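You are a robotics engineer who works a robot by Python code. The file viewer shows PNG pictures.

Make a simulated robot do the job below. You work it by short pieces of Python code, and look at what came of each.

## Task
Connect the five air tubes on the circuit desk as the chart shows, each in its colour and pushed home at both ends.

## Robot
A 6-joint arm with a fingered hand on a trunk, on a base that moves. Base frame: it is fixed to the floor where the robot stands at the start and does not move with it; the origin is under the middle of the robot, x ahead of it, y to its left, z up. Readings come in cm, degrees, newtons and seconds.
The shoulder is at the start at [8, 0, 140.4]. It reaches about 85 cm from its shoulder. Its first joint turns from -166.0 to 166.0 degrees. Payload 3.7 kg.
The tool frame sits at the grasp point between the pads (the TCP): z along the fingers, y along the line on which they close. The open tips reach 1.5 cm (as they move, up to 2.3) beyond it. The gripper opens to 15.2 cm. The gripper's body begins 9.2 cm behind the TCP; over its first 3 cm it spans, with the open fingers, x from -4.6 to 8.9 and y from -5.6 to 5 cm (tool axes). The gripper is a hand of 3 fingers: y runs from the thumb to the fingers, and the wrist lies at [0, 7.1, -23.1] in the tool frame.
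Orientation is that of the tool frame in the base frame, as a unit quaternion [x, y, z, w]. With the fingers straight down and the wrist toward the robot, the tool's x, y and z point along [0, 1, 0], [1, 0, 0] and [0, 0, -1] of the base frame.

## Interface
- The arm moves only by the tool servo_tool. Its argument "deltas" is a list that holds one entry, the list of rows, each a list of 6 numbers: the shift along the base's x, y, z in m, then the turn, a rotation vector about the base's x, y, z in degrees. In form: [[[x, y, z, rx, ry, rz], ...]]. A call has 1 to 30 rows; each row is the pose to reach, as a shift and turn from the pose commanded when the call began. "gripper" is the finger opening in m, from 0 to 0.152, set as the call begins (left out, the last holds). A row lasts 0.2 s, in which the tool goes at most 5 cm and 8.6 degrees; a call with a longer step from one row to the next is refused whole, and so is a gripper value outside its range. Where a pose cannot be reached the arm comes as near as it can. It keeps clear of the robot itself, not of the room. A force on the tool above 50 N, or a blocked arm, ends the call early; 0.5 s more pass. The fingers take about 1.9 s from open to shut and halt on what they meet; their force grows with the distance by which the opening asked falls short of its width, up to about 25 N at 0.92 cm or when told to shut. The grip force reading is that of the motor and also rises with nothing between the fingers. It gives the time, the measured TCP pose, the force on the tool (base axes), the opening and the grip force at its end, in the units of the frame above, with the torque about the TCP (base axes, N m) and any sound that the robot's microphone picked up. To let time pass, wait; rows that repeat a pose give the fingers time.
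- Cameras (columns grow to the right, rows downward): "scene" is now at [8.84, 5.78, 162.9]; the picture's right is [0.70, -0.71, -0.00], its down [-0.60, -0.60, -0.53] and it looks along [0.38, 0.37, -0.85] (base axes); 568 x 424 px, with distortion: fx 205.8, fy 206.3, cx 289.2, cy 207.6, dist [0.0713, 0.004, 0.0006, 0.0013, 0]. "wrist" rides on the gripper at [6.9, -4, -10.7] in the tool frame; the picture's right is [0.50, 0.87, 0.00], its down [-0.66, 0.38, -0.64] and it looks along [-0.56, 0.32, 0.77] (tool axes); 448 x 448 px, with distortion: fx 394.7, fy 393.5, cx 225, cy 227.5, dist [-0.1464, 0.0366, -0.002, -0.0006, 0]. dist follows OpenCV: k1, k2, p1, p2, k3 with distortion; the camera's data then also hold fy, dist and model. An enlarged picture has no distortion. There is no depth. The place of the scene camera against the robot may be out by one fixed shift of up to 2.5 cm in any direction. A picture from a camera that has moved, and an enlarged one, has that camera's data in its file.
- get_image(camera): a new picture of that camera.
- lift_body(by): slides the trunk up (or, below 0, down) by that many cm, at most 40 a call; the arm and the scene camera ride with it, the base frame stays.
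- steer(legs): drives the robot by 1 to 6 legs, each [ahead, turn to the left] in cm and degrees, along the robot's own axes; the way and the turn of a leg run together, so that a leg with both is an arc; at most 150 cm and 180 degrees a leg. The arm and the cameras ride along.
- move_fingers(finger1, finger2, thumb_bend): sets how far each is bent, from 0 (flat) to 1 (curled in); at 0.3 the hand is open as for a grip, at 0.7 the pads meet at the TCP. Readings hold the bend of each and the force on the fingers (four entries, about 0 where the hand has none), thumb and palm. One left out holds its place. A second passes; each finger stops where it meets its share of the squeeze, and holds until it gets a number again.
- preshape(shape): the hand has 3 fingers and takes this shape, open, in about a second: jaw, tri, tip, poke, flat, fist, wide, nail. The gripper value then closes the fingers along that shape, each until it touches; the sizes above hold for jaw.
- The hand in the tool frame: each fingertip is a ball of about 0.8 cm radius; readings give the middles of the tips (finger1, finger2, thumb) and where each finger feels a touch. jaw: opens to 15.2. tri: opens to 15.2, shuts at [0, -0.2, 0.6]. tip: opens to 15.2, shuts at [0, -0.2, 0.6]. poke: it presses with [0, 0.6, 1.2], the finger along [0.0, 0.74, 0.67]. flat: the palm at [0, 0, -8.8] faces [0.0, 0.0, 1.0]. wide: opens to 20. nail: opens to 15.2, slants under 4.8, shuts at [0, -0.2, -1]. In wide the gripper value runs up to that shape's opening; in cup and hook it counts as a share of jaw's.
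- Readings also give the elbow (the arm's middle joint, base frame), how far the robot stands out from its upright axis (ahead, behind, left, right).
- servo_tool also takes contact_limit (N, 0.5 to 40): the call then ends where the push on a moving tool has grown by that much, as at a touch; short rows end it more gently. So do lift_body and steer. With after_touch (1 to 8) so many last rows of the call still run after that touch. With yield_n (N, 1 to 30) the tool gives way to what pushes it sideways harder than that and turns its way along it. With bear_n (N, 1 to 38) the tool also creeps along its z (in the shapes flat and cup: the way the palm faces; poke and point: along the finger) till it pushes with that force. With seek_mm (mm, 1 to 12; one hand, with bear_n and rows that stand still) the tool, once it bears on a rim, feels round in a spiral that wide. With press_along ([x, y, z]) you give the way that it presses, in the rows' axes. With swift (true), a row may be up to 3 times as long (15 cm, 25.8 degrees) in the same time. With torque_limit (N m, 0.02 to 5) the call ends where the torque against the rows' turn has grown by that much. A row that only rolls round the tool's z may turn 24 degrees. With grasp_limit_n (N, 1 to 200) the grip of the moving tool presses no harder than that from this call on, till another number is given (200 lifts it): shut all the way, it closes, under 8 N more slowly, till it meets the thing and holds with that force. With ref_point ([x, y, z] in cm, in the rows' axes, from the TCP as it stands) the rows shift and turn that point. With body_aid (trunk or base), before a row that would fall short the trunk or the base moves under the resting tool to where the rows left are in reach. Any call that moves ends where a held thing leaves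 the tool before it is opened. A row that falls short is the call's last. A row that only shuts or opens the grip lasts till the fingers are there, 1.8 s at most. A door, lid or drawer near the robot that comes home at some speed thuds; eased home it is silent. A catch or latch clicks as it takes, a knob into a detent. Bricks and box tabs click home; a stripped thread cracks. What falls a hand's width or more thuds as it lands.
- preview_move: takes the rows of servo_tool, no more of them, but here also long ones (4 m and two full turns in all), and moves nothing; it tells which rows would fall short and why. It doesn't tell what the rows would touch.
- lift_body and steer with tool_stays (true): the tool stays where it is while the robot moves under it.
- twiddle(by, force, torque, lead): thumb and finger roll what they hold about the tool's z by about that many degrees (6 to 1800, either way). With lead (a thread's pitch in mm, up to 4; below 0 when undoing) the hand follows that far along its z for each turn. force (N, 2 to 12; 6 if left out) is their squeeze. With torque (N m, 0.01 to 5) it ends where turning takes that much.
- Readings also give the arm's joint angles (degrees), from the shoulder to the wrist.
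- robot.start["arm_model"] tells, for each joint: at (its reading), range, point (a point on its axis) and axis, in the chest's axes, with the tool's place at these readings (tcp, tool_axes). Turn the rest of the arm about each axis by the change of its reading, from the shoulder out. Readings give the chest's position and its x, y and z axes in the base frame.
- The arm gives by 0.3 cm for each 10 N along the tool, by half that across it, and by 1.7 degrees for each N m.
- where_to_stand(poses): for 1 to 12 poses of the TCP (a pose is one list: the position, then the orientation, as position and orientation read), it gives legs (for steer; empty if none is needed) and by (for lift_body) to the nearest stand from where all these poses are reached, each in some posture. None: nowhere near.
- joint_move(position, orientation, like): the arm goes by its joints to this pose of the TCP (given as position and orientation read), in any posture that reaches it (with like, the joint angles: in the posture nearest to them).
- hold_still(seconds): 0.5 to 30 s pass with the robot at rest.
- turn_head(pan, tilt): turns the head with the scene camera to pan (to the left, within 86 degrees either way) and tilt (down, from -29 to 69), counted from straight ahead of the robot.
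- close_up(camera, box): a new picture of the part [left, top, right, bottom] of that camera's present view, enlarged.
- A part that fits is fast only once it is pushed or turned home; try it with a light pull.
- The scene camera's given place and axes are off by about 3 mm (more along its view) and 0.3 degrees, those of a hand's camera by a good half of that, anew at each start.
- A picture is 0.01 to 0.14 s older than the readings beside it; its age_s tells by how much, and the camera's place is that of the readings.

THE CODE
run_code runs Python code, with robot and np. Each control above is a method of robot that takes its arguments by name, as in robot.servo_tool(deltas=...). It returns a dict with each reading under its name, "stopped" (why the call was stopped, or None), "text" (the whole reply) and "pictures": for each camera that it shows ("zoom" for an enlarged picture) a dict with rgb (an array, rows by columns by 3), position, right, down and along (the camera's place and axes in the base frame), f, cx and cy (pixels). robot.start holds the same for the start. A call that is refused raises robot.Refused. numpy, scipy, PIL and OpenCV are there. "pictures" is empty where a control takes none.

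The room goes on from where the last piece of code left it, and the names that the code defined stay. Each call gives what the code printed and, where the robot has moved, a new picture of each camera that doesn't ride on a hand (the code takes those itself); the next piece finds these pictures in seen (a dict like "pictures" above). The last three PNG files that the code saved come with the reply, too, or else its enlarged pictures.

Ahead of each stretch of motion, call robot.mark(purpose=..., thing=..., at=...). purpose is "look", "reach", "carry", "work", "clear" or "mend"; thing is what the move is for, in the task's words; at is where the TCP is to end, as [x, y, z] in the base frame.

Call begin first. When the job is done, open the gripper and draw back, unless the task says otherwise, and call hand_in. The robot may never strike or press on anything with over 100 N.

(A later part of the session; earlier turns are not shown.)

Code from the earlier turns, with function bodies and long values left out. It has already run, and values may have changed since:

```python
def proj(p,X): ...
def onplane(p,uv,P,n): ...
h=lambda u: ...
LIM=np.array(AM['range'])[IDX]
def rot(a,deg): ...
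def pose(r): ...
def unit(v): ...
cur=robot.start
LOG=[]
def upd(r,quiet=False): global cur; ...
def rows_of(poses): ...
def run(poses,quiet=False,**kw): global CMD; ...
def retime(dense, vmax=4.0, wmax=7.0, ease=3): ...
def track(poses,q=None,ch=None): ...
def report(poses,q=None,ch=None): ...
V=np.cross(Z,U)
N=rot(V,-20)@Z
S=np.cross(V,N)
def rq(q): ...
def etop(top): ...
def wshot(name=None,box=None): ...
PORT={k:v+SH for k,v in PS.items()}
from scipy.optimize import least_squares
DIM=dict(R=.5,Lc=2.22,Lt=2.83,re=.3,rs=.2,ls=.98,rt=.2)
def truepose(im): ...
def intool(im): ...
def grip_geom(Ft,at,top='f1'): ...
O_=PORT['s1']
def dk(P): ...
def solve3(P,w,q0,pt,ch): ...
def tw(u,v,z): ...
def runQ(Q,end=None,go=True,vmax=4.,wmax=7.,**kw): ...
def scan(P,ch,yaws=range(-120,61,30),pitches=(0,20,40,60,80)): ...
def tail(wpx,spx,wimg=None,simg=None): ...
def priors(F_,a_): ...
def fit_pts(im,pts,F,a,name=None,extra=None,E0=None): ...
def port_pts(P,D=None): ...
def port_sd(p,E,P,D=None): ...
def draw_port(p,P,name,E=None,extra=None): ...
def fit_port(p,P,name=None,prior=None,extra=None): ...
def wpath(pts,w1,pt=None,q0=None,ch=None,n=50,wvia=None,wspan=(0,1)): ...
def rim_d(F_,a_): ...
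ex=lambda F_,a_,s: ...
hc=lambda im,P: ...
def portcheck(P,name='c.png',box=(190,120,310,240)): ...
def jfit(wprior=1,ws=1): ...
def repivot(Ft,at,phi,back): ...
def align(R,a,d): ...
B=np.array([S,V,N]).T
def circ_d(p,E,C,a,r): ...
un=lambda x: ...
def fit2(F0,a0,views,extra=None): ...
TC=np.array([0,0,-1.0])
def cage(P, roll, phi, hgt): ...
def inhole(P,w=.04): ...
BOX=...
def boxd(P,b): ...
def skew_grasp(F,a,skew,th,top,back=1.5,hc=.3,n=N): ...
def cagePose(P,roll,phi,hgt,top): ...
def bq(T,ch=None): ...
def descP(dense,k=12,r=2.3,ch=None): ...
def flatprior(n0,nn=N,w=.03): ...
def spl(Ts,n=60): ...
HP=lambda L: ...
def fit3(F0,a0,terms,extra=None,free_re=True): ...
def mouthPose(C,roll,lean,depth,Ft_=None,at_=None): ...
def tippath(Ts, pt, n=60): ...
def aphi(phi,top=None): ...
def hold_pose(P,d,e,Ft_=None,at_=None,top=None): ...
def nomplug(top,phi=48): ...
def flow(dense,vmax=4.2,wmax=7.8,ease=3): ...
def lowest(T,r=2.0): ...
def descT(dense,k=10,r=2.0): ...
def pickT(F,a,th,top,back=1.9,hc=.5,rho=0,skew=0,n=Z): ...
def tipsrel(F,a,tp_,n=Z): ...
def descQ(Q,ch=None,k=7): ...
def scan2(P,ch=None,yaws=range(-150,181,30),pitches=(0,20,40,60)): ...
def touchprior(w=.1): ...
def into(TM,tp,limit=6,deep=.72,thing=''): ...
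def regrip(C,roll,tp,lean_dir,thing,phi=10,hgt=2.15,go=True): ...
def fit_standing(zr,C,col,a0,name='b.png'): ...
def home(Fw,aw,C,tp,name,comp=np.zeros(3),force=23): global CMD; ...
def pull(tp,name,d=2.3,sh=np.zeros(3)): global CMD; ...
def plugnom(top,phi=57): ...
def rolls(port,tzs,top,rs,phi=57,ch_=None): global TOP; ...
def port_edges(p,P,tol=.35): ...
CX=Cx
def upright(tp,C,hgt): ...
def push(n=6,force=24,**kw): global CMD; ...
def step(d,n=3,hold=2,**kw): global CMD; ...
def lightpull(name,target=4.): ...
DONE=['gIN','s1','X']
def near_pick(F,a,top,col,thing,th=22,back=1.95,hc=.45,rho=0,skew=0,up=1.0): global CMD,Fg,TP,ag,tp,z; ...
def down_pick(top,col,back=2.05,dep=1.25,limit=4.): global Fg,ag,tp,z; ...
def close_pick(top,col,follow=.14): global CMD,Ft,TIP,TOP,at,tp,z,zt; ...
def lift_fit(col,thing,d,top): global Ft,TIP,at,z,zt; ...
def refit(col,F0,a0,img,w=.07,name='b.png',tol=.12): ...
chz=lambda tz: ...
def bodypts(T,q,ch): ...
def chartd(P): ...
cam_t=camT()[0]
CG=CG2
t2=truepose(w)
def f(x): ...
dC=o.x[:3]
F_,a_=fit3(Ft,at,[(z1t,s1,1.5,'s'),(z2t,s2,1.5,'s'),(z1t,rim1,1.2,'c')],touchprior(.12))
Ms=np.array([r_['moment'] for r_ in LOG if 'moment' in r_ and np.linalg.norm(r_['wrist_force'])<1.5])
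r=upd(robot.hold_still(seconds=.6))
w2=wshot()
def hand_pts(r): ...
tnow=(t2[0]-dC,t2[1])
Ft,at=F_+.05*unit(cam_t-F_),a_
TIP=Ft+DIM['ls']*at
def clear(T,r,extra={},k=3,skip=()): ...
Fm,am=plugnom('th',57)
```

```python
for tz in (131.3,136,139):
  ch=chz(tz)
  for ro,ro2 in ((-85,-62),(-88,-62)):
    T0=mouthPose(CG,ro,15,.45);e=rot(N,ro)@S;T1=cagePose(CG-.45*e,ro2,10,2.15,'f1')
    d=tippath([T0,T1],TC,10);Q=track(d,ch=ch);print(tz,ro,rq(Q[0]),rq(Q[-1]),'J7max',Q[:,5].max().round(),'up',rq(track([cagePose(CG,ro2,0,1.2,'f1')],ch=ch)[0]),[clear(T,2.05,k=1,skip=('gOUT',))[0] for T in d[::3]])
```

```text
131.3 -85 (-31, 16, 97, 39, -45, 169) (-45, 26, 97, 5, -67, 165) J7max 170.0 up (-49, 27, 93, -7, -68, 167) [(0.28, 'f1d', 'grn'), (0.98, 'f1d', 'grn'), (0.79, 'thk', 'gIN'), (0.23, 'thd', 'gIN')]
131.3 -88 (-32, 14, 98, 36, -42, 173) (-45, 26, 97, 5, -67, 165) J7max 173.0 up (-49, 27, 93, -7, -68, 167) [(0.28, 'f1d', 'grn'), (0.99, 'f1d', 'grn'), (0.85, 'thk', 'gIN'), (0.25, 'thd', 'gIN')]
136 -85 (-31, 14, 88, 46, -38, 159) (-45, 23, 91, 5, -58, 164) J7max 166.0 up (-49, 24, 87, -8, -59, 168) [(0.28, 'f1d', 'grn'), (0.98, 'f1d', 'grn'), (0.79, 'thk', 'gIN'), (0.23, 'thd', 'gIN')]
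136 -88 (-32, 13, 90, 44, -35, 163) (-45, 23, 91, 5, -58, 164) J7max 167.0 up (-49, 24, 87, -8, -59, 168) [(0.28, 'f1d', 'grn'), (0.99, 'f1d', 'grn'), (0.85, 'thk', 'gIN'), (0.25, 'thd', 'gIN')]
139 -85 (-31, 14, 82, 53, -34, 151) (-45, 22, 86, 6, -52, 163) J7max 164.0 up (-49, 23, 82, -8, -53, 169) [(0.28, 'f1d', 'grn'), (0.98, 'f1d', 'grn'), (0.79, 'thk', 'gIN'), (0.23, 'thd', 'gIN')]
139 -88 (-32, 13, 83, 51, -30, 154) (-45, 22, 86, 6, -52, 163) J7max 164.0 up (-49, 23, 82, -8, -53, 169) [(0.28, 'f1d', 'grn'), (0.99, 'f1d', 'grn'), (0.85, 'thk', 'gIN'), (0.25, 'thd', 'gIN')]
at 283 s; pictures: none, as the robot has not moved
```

```python
print(LIM)
ROLL=-84;LEAN=15.5
TM=mouthPose(CG,ROLL,LEAN,0);TH=(TM[0]+1.5*N,TM[1]);CMD=t2
d=tippath([t2,(t2[0]+1.0*N,t2[1]),TH],TIP,30);path=retime(d,2,7,2);report(path)
print(robot.preview_move(deltas=[rows_of(path+[(TM[0]-.6*N,TM[1])])])['text'])
robot.mark(purpose='mend',thing='yellow tube plug at green button OUT',at=[float(x) for x in TH[0]])
r=run(path,contact_limit=8)
w=wshot('a.png');tp=truepose(w);z1=wshot('b.png',[160,230,205,275]);z2=wshot('c.png',[205,175,250,220])
```

```text
[[-164.  164.]
 [ -66.  124.]
 [   2.  147.]
 [-164.  164.]
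 [-115.   55.]
 [-172.  172.]]
9 rows; qmin [-32.  16.  63.  36. -80. 135.] qmax [-25.  39. 101.  66. -49. 173.] end [-32.  16. 101.  36. -49. 173.] maxstep 7.9
every row is in reach
fingertips at the last pose, as now bent (base frame): [[44.4, 92.0, 92.4], [42.6, 92.7, 93.4], [44.5, 93.5, 93.9]]
t 285.5 stop None p [43.15, 93.31, 94.39] F [0.3, 0.0, -0.6] M [0.0, -0.02, -0.01] gap 0.89 grip 11.0 q [-31.6, 16.0, 0.0, 100.7, 36.4, -48.8, 172.6]
   tips [[1.08, 0.63, -1.07], [-1.1, 0.65, -0.93], [0.0, -1.18, -1.06]] ff [9.3, 8.8, 0.0, 0.0, 11.3, 0.0] bend [0.73, 0.73, 0.6] chest [7.34, 44.54, 131.27]
   >> touch: [[0.58, 0.4, -0.32], [-0.75, -0.07, -0.55], [-0.42, -0.73, -0.77]]
   >> joints allow a turn about the tool's z of: [0.0, -120.0]
at 286 s; pictures: scene, a.png, b.png, c.png
```

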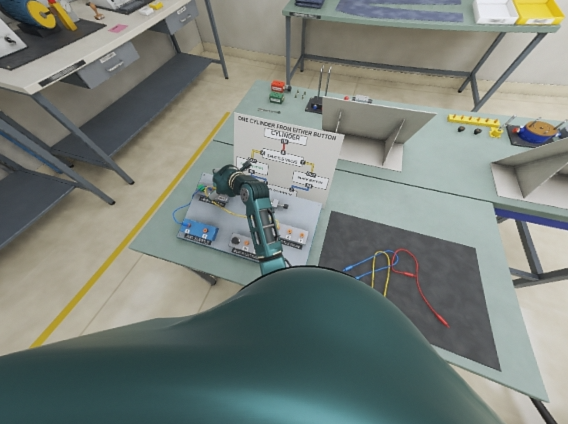

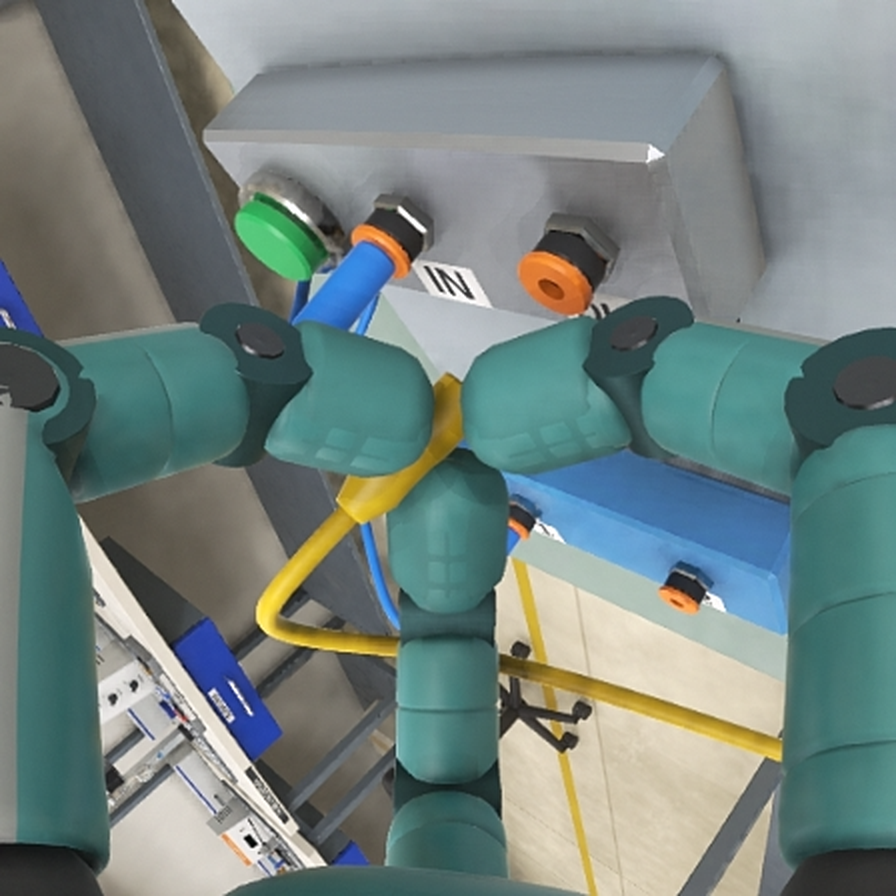

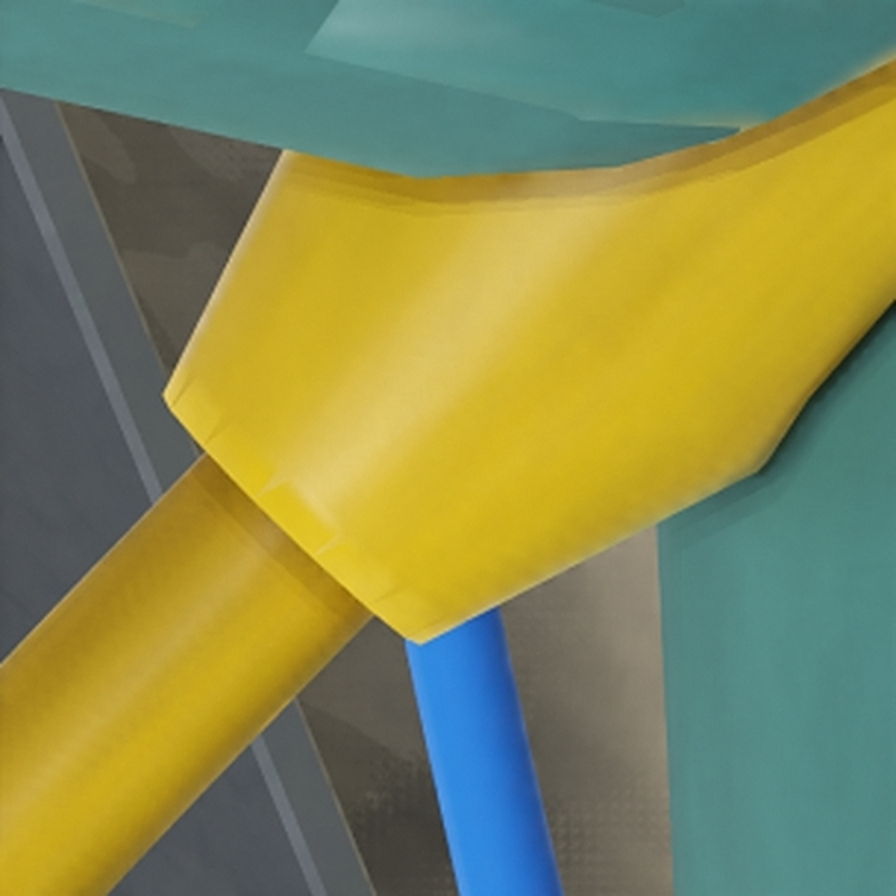

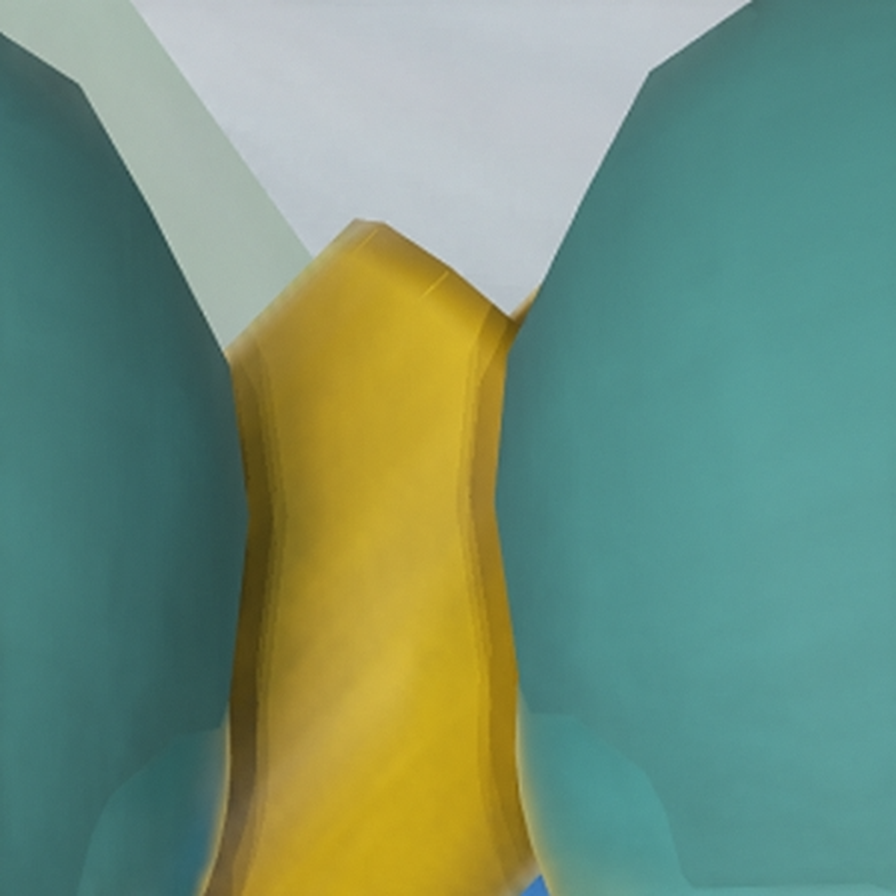

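```python
zp=wshot(None,[245,100,315,170]);CG4=fit_port(zp,CG,'b.png');print(dk(CG4),(CG4-CG)@B)
for u_ in [(655,147),(667,158),(648,163),(204,132),(697,300)]: print(np.round((onplane(w,h(u_),CG4-1.3*N,N)-CG4)@B,2))
for u_ in [(715,55),(727,68),(765,265)]: print(np.round((onplane(w,h(u_),CG4-3.95*N,N)-CG4)@B,2))
print('tip',(tp[0]+tp[1]@TIP-CG4)@B,'axis',tp[1]@at@B,'ray',unit(CG4-w['position'])@B)
```

```text
port [44.568 93.04  92.107] moved [0.097 0.023 0.013] n 584 rms 1.13 sd 0.018
[20.212 37.544  4.414] [ 0.098  0.003 -0.022]
[ 2.06 -1.89 -1.3 ]
[ 1.87 -2.03 -1.3 ]
[ 1.75 -1.69 -1.3 ]
[ 2.08 10.42 -1.3 ]
[-1.21 -1.83 -1.3 ]
[ 1.77 -1.58 -3.95]
[ 1.53 -1.74 -3.95]
[-3.03 -1.71 -3.95]
tip [-0.086  0.062  1.35 ] axis [ 0.03  -0.262 -0.965] ray [-0.654  0.574 -0.493]
at 286 s; pictures: b.png
```

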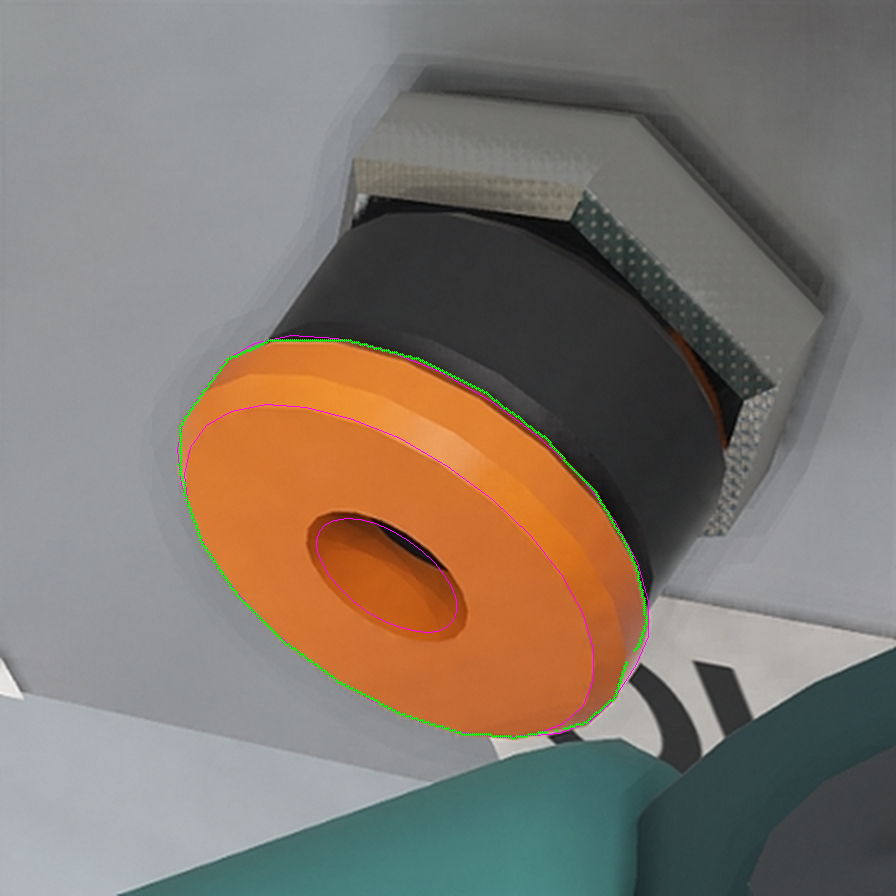

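```python
CG=CG4;TM=mouthPose(CG,ROLL,LEAN,0);CMD=tp
r=into(TM,tp,limit=6,deep=.72,thing='yellow tube plug into green button OUT')
w=wshot('a.png');t2=truepose(w);z=wshot('b.png',[165,130,305,270]);print('tip',(t2[0]+t2[1]@TIP-CG)@B,'by reading',(pose(cur)[0]+pose(cur)[1]@TIP-CG)@B)
```

```text
t 288.2 stop None p [43.71, 93.43, 92.8] F [0.2, 0.2, 3.6] M [-0.01, -0.03, -0.01] gap 0.91 grip 15.8 q [-31.1, 16.4, 0.0, 97.0, 38.3, -46.8, 169.7]
   tips [[1.05, 0.54, -1.12], [-1.1, 0.65, -0.93], [0.0, -1.18, -1.06]] ff [13.4, 11.3, 0.0, 0.0, 13.4, 0.0] bend [0.74, 0.73, 0.6] chest [7.31, 44.5, 131.27]
   >> touch: [[0.53, 0.48, -0.43], [-0.8, -0.02, -0.6], [-0.4, -0.76, -0.58]]
   >> joints allow a turn about the tool's z of: [0.0, -130.0]
F [1.453 0.156 3.302]
tip [-0.167 -0.049 -0.248] by reading [-0.155 -0.056 -0.279]
at 288 s; pictures: scene, a.png, b.png
```

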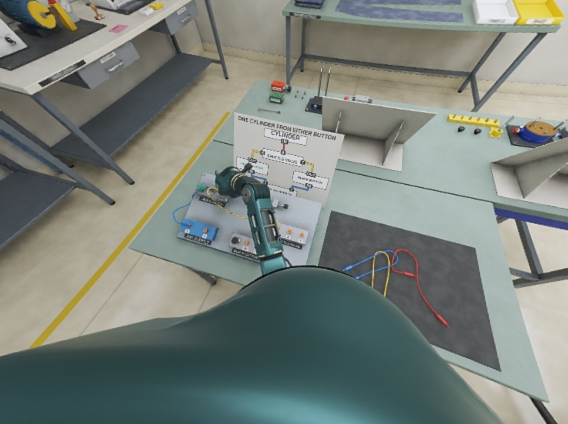

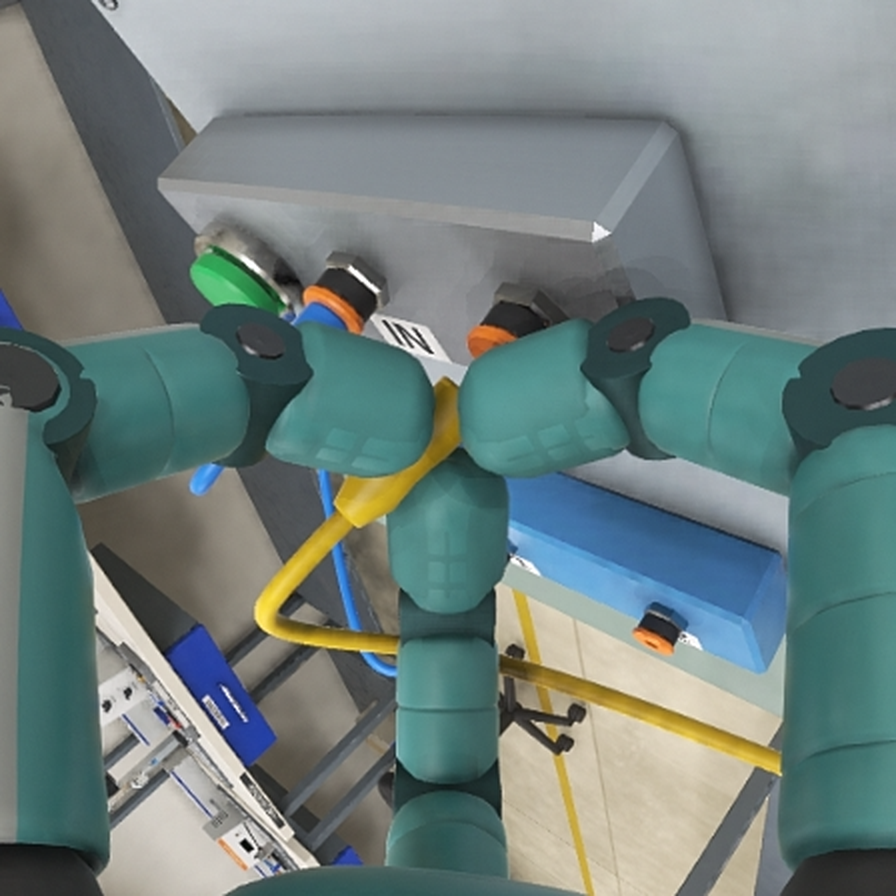

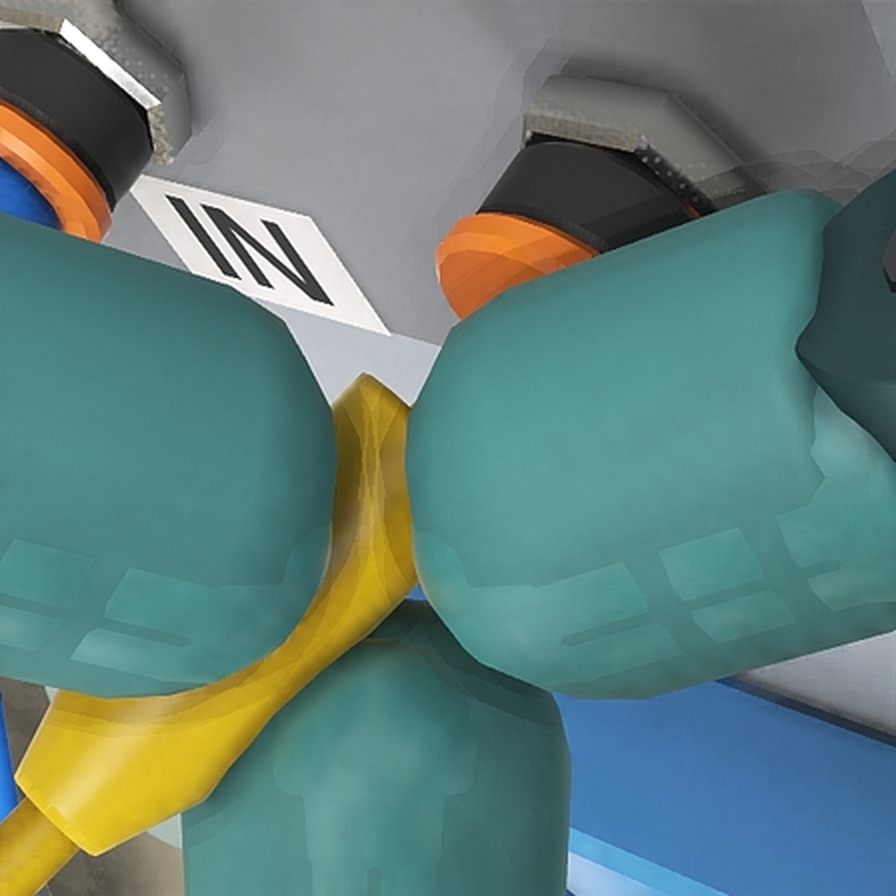

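```python
z1=wshot('a.png',[160,230,205,275]);z2=wshot('c.png',[200,175,245,220]);zp2=wshot('b.png',[225,130,285,190])
```

```text
at 288 s; pictures: a.png, c.png, b.png
```

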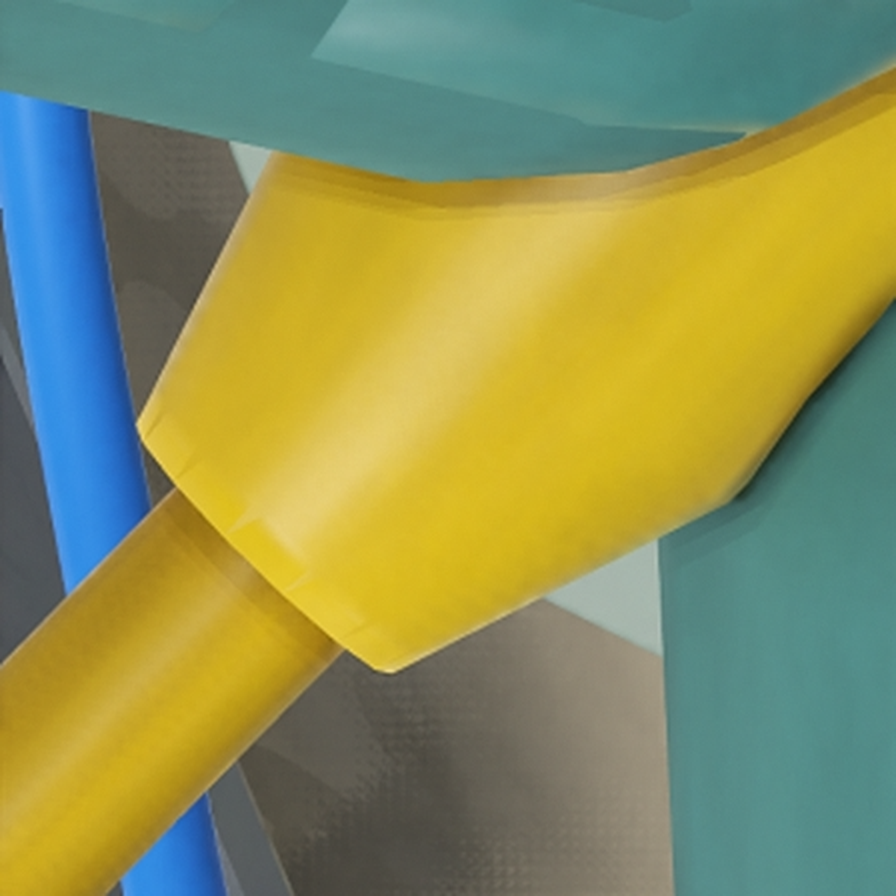

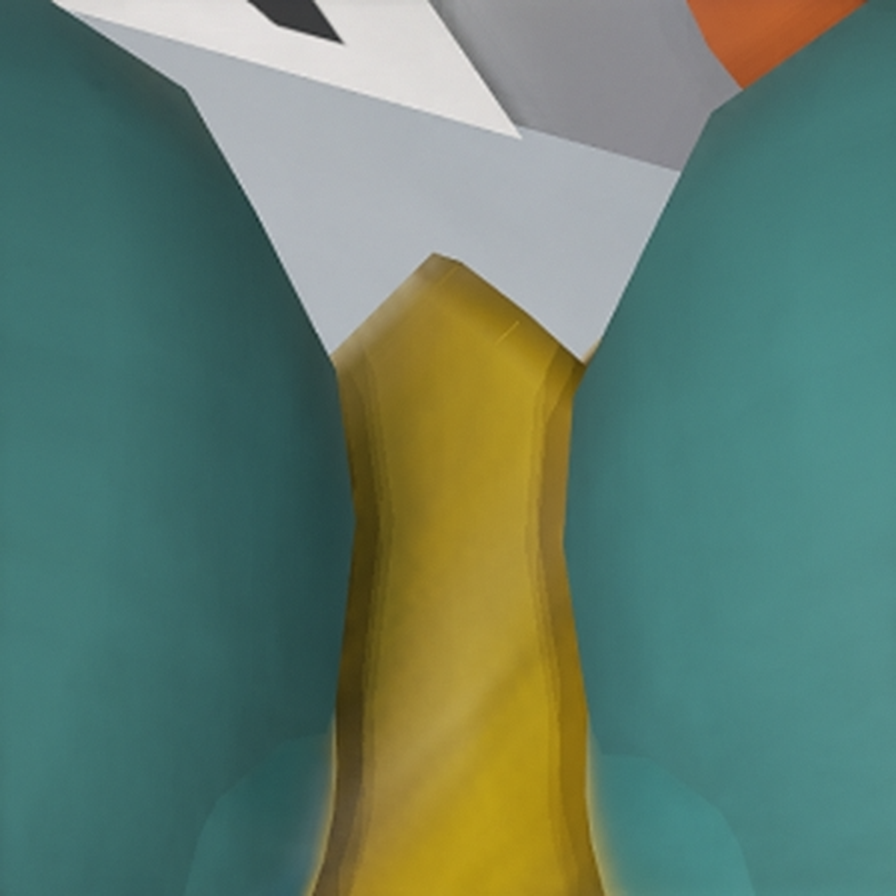

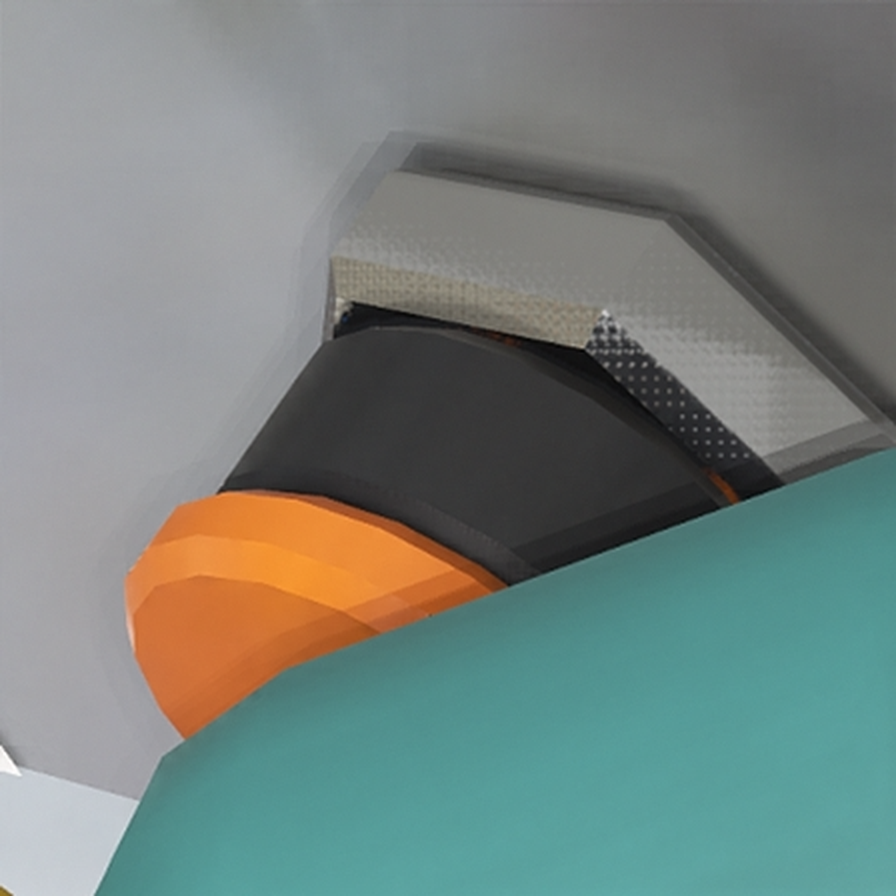

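```python
def shiftC(p1,p2,A1,A2,hs,C):
    A1=HP(A1);A2=HP(A2);X0=np.array([onplane(p1,u_,C+h_*N,N) for u_,h_ in zip(A1,hs)]);D0=np.array([unit(x-p1['position']) for x in X0])
    f=lambda x:np.r_[((proj(p2,X0+x[:3]+x[3:,None]*D0)-A2)/.7).ravel(),x[3:]/.15,x[:3]/.12]
    o=least_squares(f,np.zeros(3+len(X0)),loss='soft_l1');print(np.round(o.fun,1),'shift',o.x[:3]@B);return o.x[:3]
dC=shiftC(zp,zp2,[(399,94),(636,115),(353,158),(586,189),(570,218),(362,197),(22,694),(230,355)],[(391,170),(665,220),(333,256),(604,314),(585,347),(344,298),(21,774),(180,507)],[-1.3,-1.3,-.98,-.98,-.88,-.88,-1.3,-.19],CG)
z1t,z2t=intool(z1),intool(z2)
s1=HP([(272,152),(215,270),(160,381),(440,650),(545,598),(658,541),(735,500)]);rim1=HP([(137,428),(176,484),(226,539),(281,594),(340,645),(388,673)])
s2=HP([(332,356),(380,307),(415,272),(435,253),(462,261),(520,306),(582,361)])
F_,a_=fit3(Ft,at,[(z1t,s1,1.5,'s'),(z2t,s2,1.5,'s'),(z1t,rim1,1.2,'c')],touchprior(.12));grip_geom(F_,a_,'f1')
tipw=t2[0]+t2[1]@(F_+DIM['ls']*a_);print('tip (raw fit)',(tipw-CG-dC)@B,'axis',t2[1]@a_@B,'ray',unit(tipw-zp2['position'])@B)
tn=(t2[0]-dC,t2[1]);print(clear(tn,1.18),(tn[0]+tn[1]@np.array(cur['fingertips'][0])-CG)@B)
```

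```text
[ 0.9  0.4  0.4  0.1 -0.3 -0.2 -0.3 -0.2  0.2  0.2  1.5  0.9 -2.4 -1.8 -1.2 -0.4 -0.1 -0.6  0.1 -0.1  0.4  1.1 -1.4  0.7 -1.4 -0.5 -0.4] shift [-0.18  -0.025  0.012]
[ 0.6  0.1 -0.   0.1  0.4  0.4  0.1 -0.4 -0.2 -0.2  3.1  0.5 -0.9 -0.5  1.1 -0.3 -0.8 -0.4  0.1  0.2  0.9  1.5  1.   0.6 -0.4] sd [0.002 0.045 0.019 0.017 0.007]
plug in tool [ 0.486 -0.01  -0.179] [0.825 0.339 0.452] phi 63.1 lat -0.25 yaw -6.8
   f1 (fwd,lat,up) [ 0.226 -0.05   1.206]
   f2 (fwd,lat,up) [-1.423  1.13   0.46 ]
   th (fwd,lat,up) [-1.196 -0.968  0.111]
   touch f1 [0.089 0.326 0.438]
   touch f2 [-1.254  0.507 -0.02 ]
   touch th [-1.166 -0.301 -0.237]
tip (raw fit) [ 0.084 -0.091 -0.157] axis [ 0.082 -0.32  -0.944] ray [-0.692  0.597 -0.407]
[(0.18, 'f1t', 'gOUT'), (0.68, 'f1k', 'grn'), (1.23, 'f1m', 'cyl')] [ 0.085 -0.996  0.927]
at 288 s; pictures: none, as the robot has not moved
```

```python
e=rot(N,ROLL)@S
robot.mark(purpose='work',thing='yellow tube plug into green button OUT',at=[float(x) for x in t2[0]+.5*e-.2*N])
rows=[list(map(float,np.r_[e*x/100,0,0,0])) for x in (.12,.26,.4,.52,.6,.6,.6)]
r=upd(robot.servo_tool(deltas=[rows],bear_n=4.5,press_along=[float(x) for x in -N]));CMD=None
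print('F',np.array(cur['wrist_force'])@B,np.array(cur['mean force'])@B)
w=wshot();t3=truepose(w);z=wshot('b.png',[165,130,305,270]);print('moved',(t3[0]-t2[0])@B,(pose(cur)[0]-pose(LOG[-2])[0])@B)
z1=wshot('a.png',[160,230,205,275]);z2=wshot('c.png',[200,175,245,220])
```

```text
t 289.8 stop None p [43.89, 93.2, 92.67] F [-0.8, 4.0, 4.0] M [0.02, -0.01, 0.02] gap 0.81 grip 14.7 q [-30.4, 16.1, 0.0, 97.0, 39.5, -47.0, 168.6]
   tips [[0.76, 0.47, -1.08], [-1.06, 0.62, -1.05], [0.0, -1.18, -1.06]] ff [8.5, 13.4, 0.0, 0.1, 15.8, 0.1] bend [0.75, 0.74, 0.6] chest [7.17, 44.52, 131.17]
   >> mean force: [-0.72, 4.36, 4.09]
   >> touch: [[0.32, 0.27, -0.26], [-0.76, -0.01, -0.55], [-0.31, -0.77, -0.58]]
   >> joints allow a turn about the tool's z of: [0.0, -130.0]
F [1.389 4.079 3.751] [1.561 4.416 3.784]
moved [ 0.136 -0.371 -0.286] [ 0.078 -0.262 -0.167]
at 290 s; pictures: scene, b.png, a.png, c.png
```

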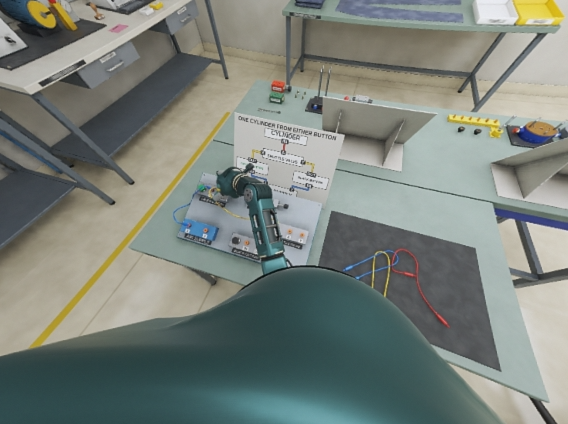

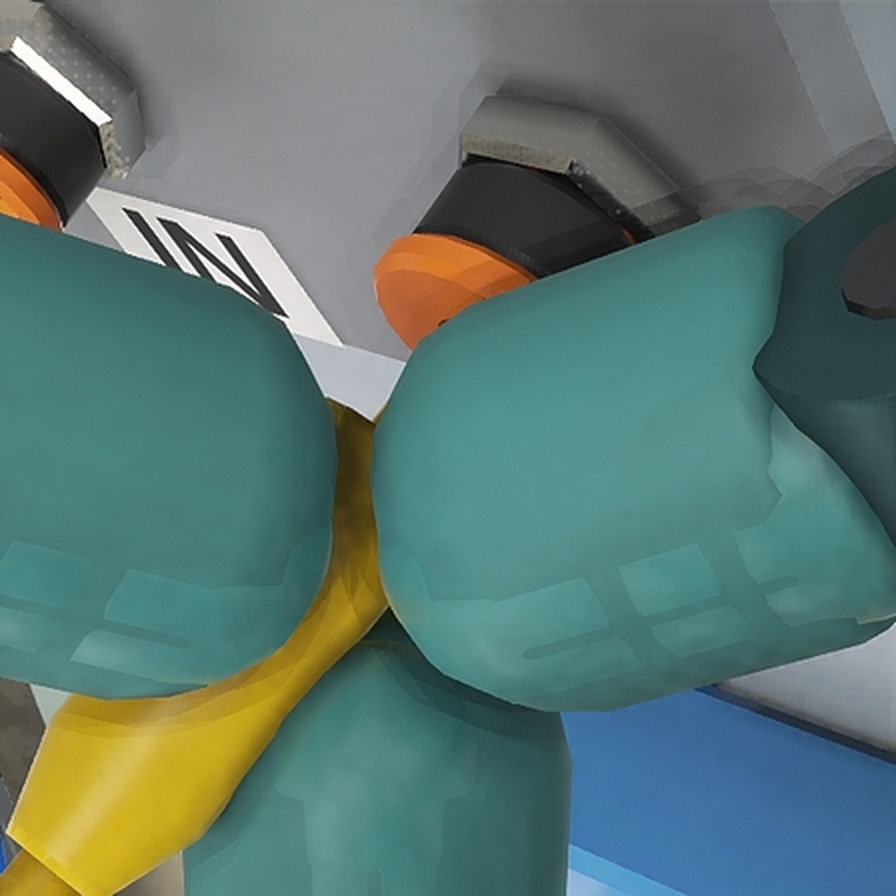

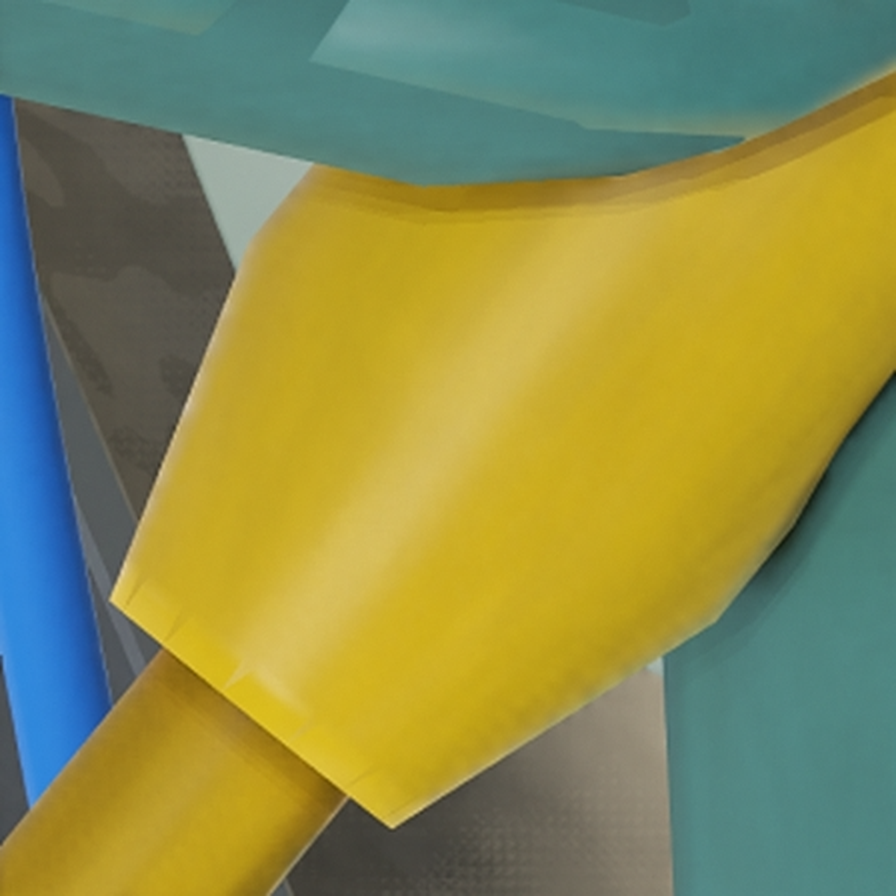

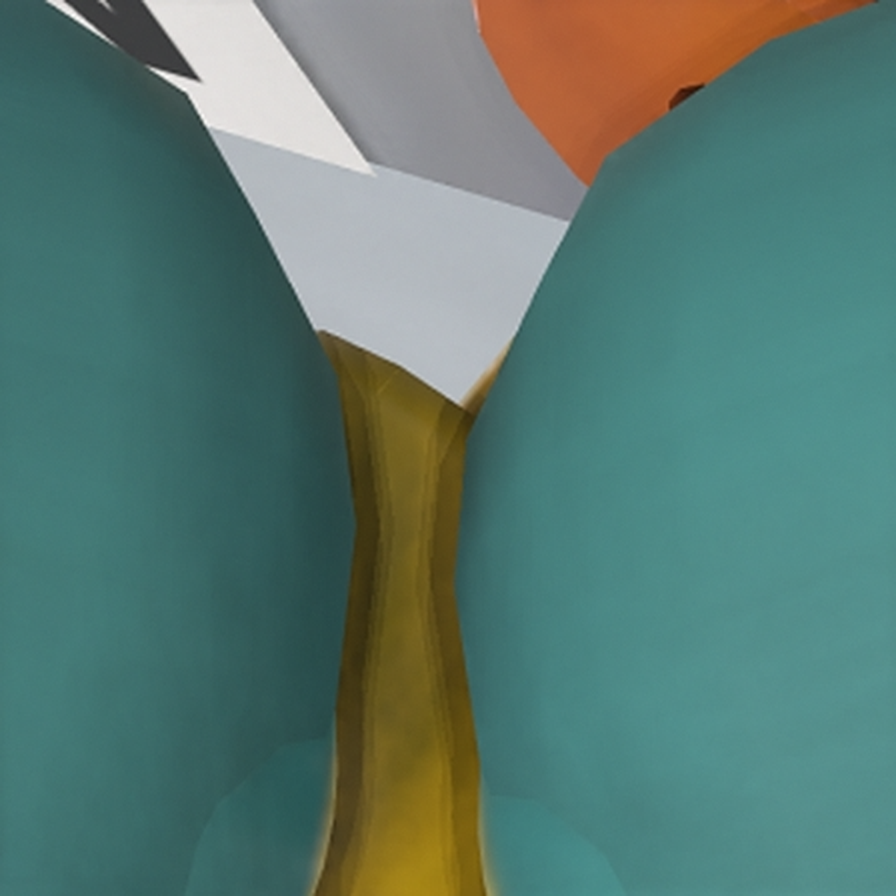

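```python
z1t,z2t=intool(z1),intool(z2)
s1=HP([(313,165),(280,203),(250,240),(200,370),(150,500),(450,795),(560,725),(660,660),(718,624),(760,570)]);rim1=HP([(109,601),(162,647),(222,696),(284,747),(346,794),(390,829)])
s2=HP([(322,330),(360,347),(402,367),(460,406),(485,371),(507,342)])
dC=shiftC(zp,z,[(399,94),(636,115),(353,158),(586,189),(570,218),(22,694),(230,355)],[(487,97),(599,118),(461,138),(575,160),(567,174),(341,345),(397,238)],[-1.3,-1.3,-.98,-.98,-.88,-1.3,-.19],CG)
Fa,aa=fit3(F_,a_,[(z1t,s1,1.5,'s'),(z2t,s2,1.5,'s'),(z1t,rim1,1.2,'c')],touchprior(.12));grip_geom(Fa,aa,'f1')
tipw=t3[0]+t3[1]@(Fa+DIM['ls']*aa);print('tip (raw fit)',(tipw-CG-dC)@B,'axis',t3[1]@aa@B,'ray',unit(tipw-z['position'])@B)
tn=(t3[0]-dC,t3[1]);print(clear(tn,.95),(tn[0]+tn[1]@np.array(cur['fingertips'][0])-CG)@B)
draw_port(z,CG+dC,'a.png',None,(t3[0]+t3[1]@Fa,t3[1]@aa))
```

```text
[ 0.4  0.3  1.8  0.7 -0.9 -1.5 -0.6 -0.4 -0.4 -0.1  1.8  0.7 -0.4  0.1 -0.1 -0.3 -0.7  0.   0.4 -0.2  1.5 -0.3 -0.6 -0.9] shift [-0.079 -0.058 -0.08 ]
[-0.1  0.3  0.2  0.  -0.1  0.3  0.4  0.1  0.5 -0.5  2.7 -0.4 -0.4 -1.1 -0.1  0.4  0.3 -0.1 -0.2  0.2 -0.5  0.1  0.7  1.6 -0.1  0.7 -0.2] sd [0.005 0.02  0.015 0.008 0.006]
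plug in tool [ 0.237 -0.126 -0.127] [0.743 0.291 0.602] phi 53.0 lat -0.23 yaw -6.9
   f1 (fwd,lat,up) [-0.012  0.063  1.238]
   f2 (fwd,lat,up) [-1.304  1.089  0.453]
   th (fwd,lat,up) [-1.045 -0.962  0.15 ]
   touch f1 [0.096 0.269 0.315]
   touch f2 [-0.963  0.504 -0.075]
   touch th [-0.867 -0.368 -0.182]
tip (raw fit) [ 0.027 -0.04  -0.241] axis [ 0.045 -0.151 -0.988] ray [-0.686  0.614 -0.39 ]
[(0.19, 'f1t', 'gOUT'), (0.73, 'f1k', 'grn'), (1.04, 'f1m', 'cyl')] [ 0.008 -1.118  0.907]
at 290 s; pictures: a.png
```

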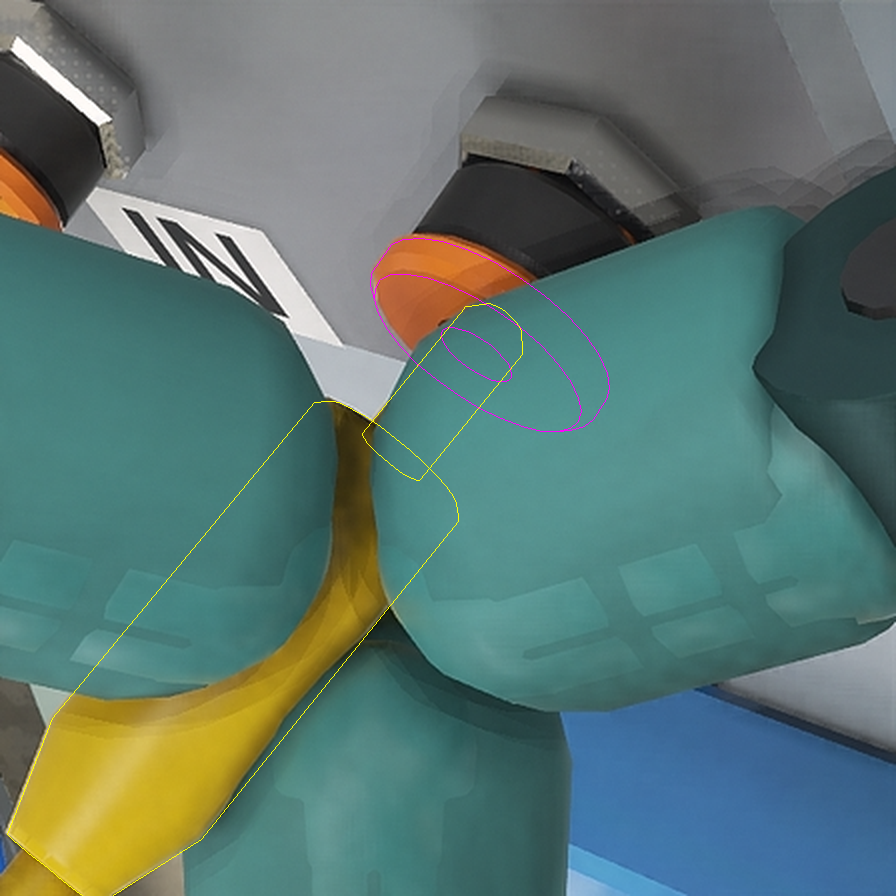

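```python
Ft,at=Fa,aa;TIP=Ft+DIM['ls']*at
sh=.27*V+.08*S
rows=[list(map(float,np.r_[sh*x/100,0,0,0])) for x in (.4,.8,1,1,1)]
r=upd(robot.servo_tool(deltas=[rows],bear_n=6.5,press_along=[float(x) for x in -N]));CMD=None
print('F',np.array(cur['wrist_force'])@B,np.array(cur['mean force'])@B)
w=wshot();t4=truepose(w);z=wshot('b.png',[165,130,305,270]);print('moved',(t4[0]-t3[0])@B,(pose(cur)[0]-pose(LOG[-2])[0])@B)
z1=wshot('a.png',[160,230,205,275]);z2=wshot('c.png',[200,175,245,220])
```

```text
t 291.0 stop None p [43.93, 93.15, 92.6] F [-1.8, 1.0, 5.2] M [-0.01, -0.03, 0.0] gap 0.82 grip 15.2 q [-30.5, 16.3, 0.0, 96.5, 39.5, -46.7, 168.5]
   tips [[0.76, 0.47, -1.08], [-1.06, 0.62, -1.05], [0.0, -1.18, -1.06]] ff [9.6, 11.9, 0.1, 0.0, 15.4, 0.0] bend [0.75, 0.74, 0.6] chest [7.05, 44.45, 131.25]
   >> mean force: [-2.3, 1.25, 4.93]
   >> touch: [[0.28, 0.35, -0.4], [-0.76, -0.11, -0.63], [-0.34, -0.77, -0.7]]
   >> joints allow a turn about the tool's z of: [0.0, -130.0]
F [0.311 1.342 5.421] [-0.194  1.688  5.317]
moved [-0.011  0.001  0.008] [ 0.003 -0.057 -0.076]
at 291 s; pictures: scene, b.png, a.png, c.png
```

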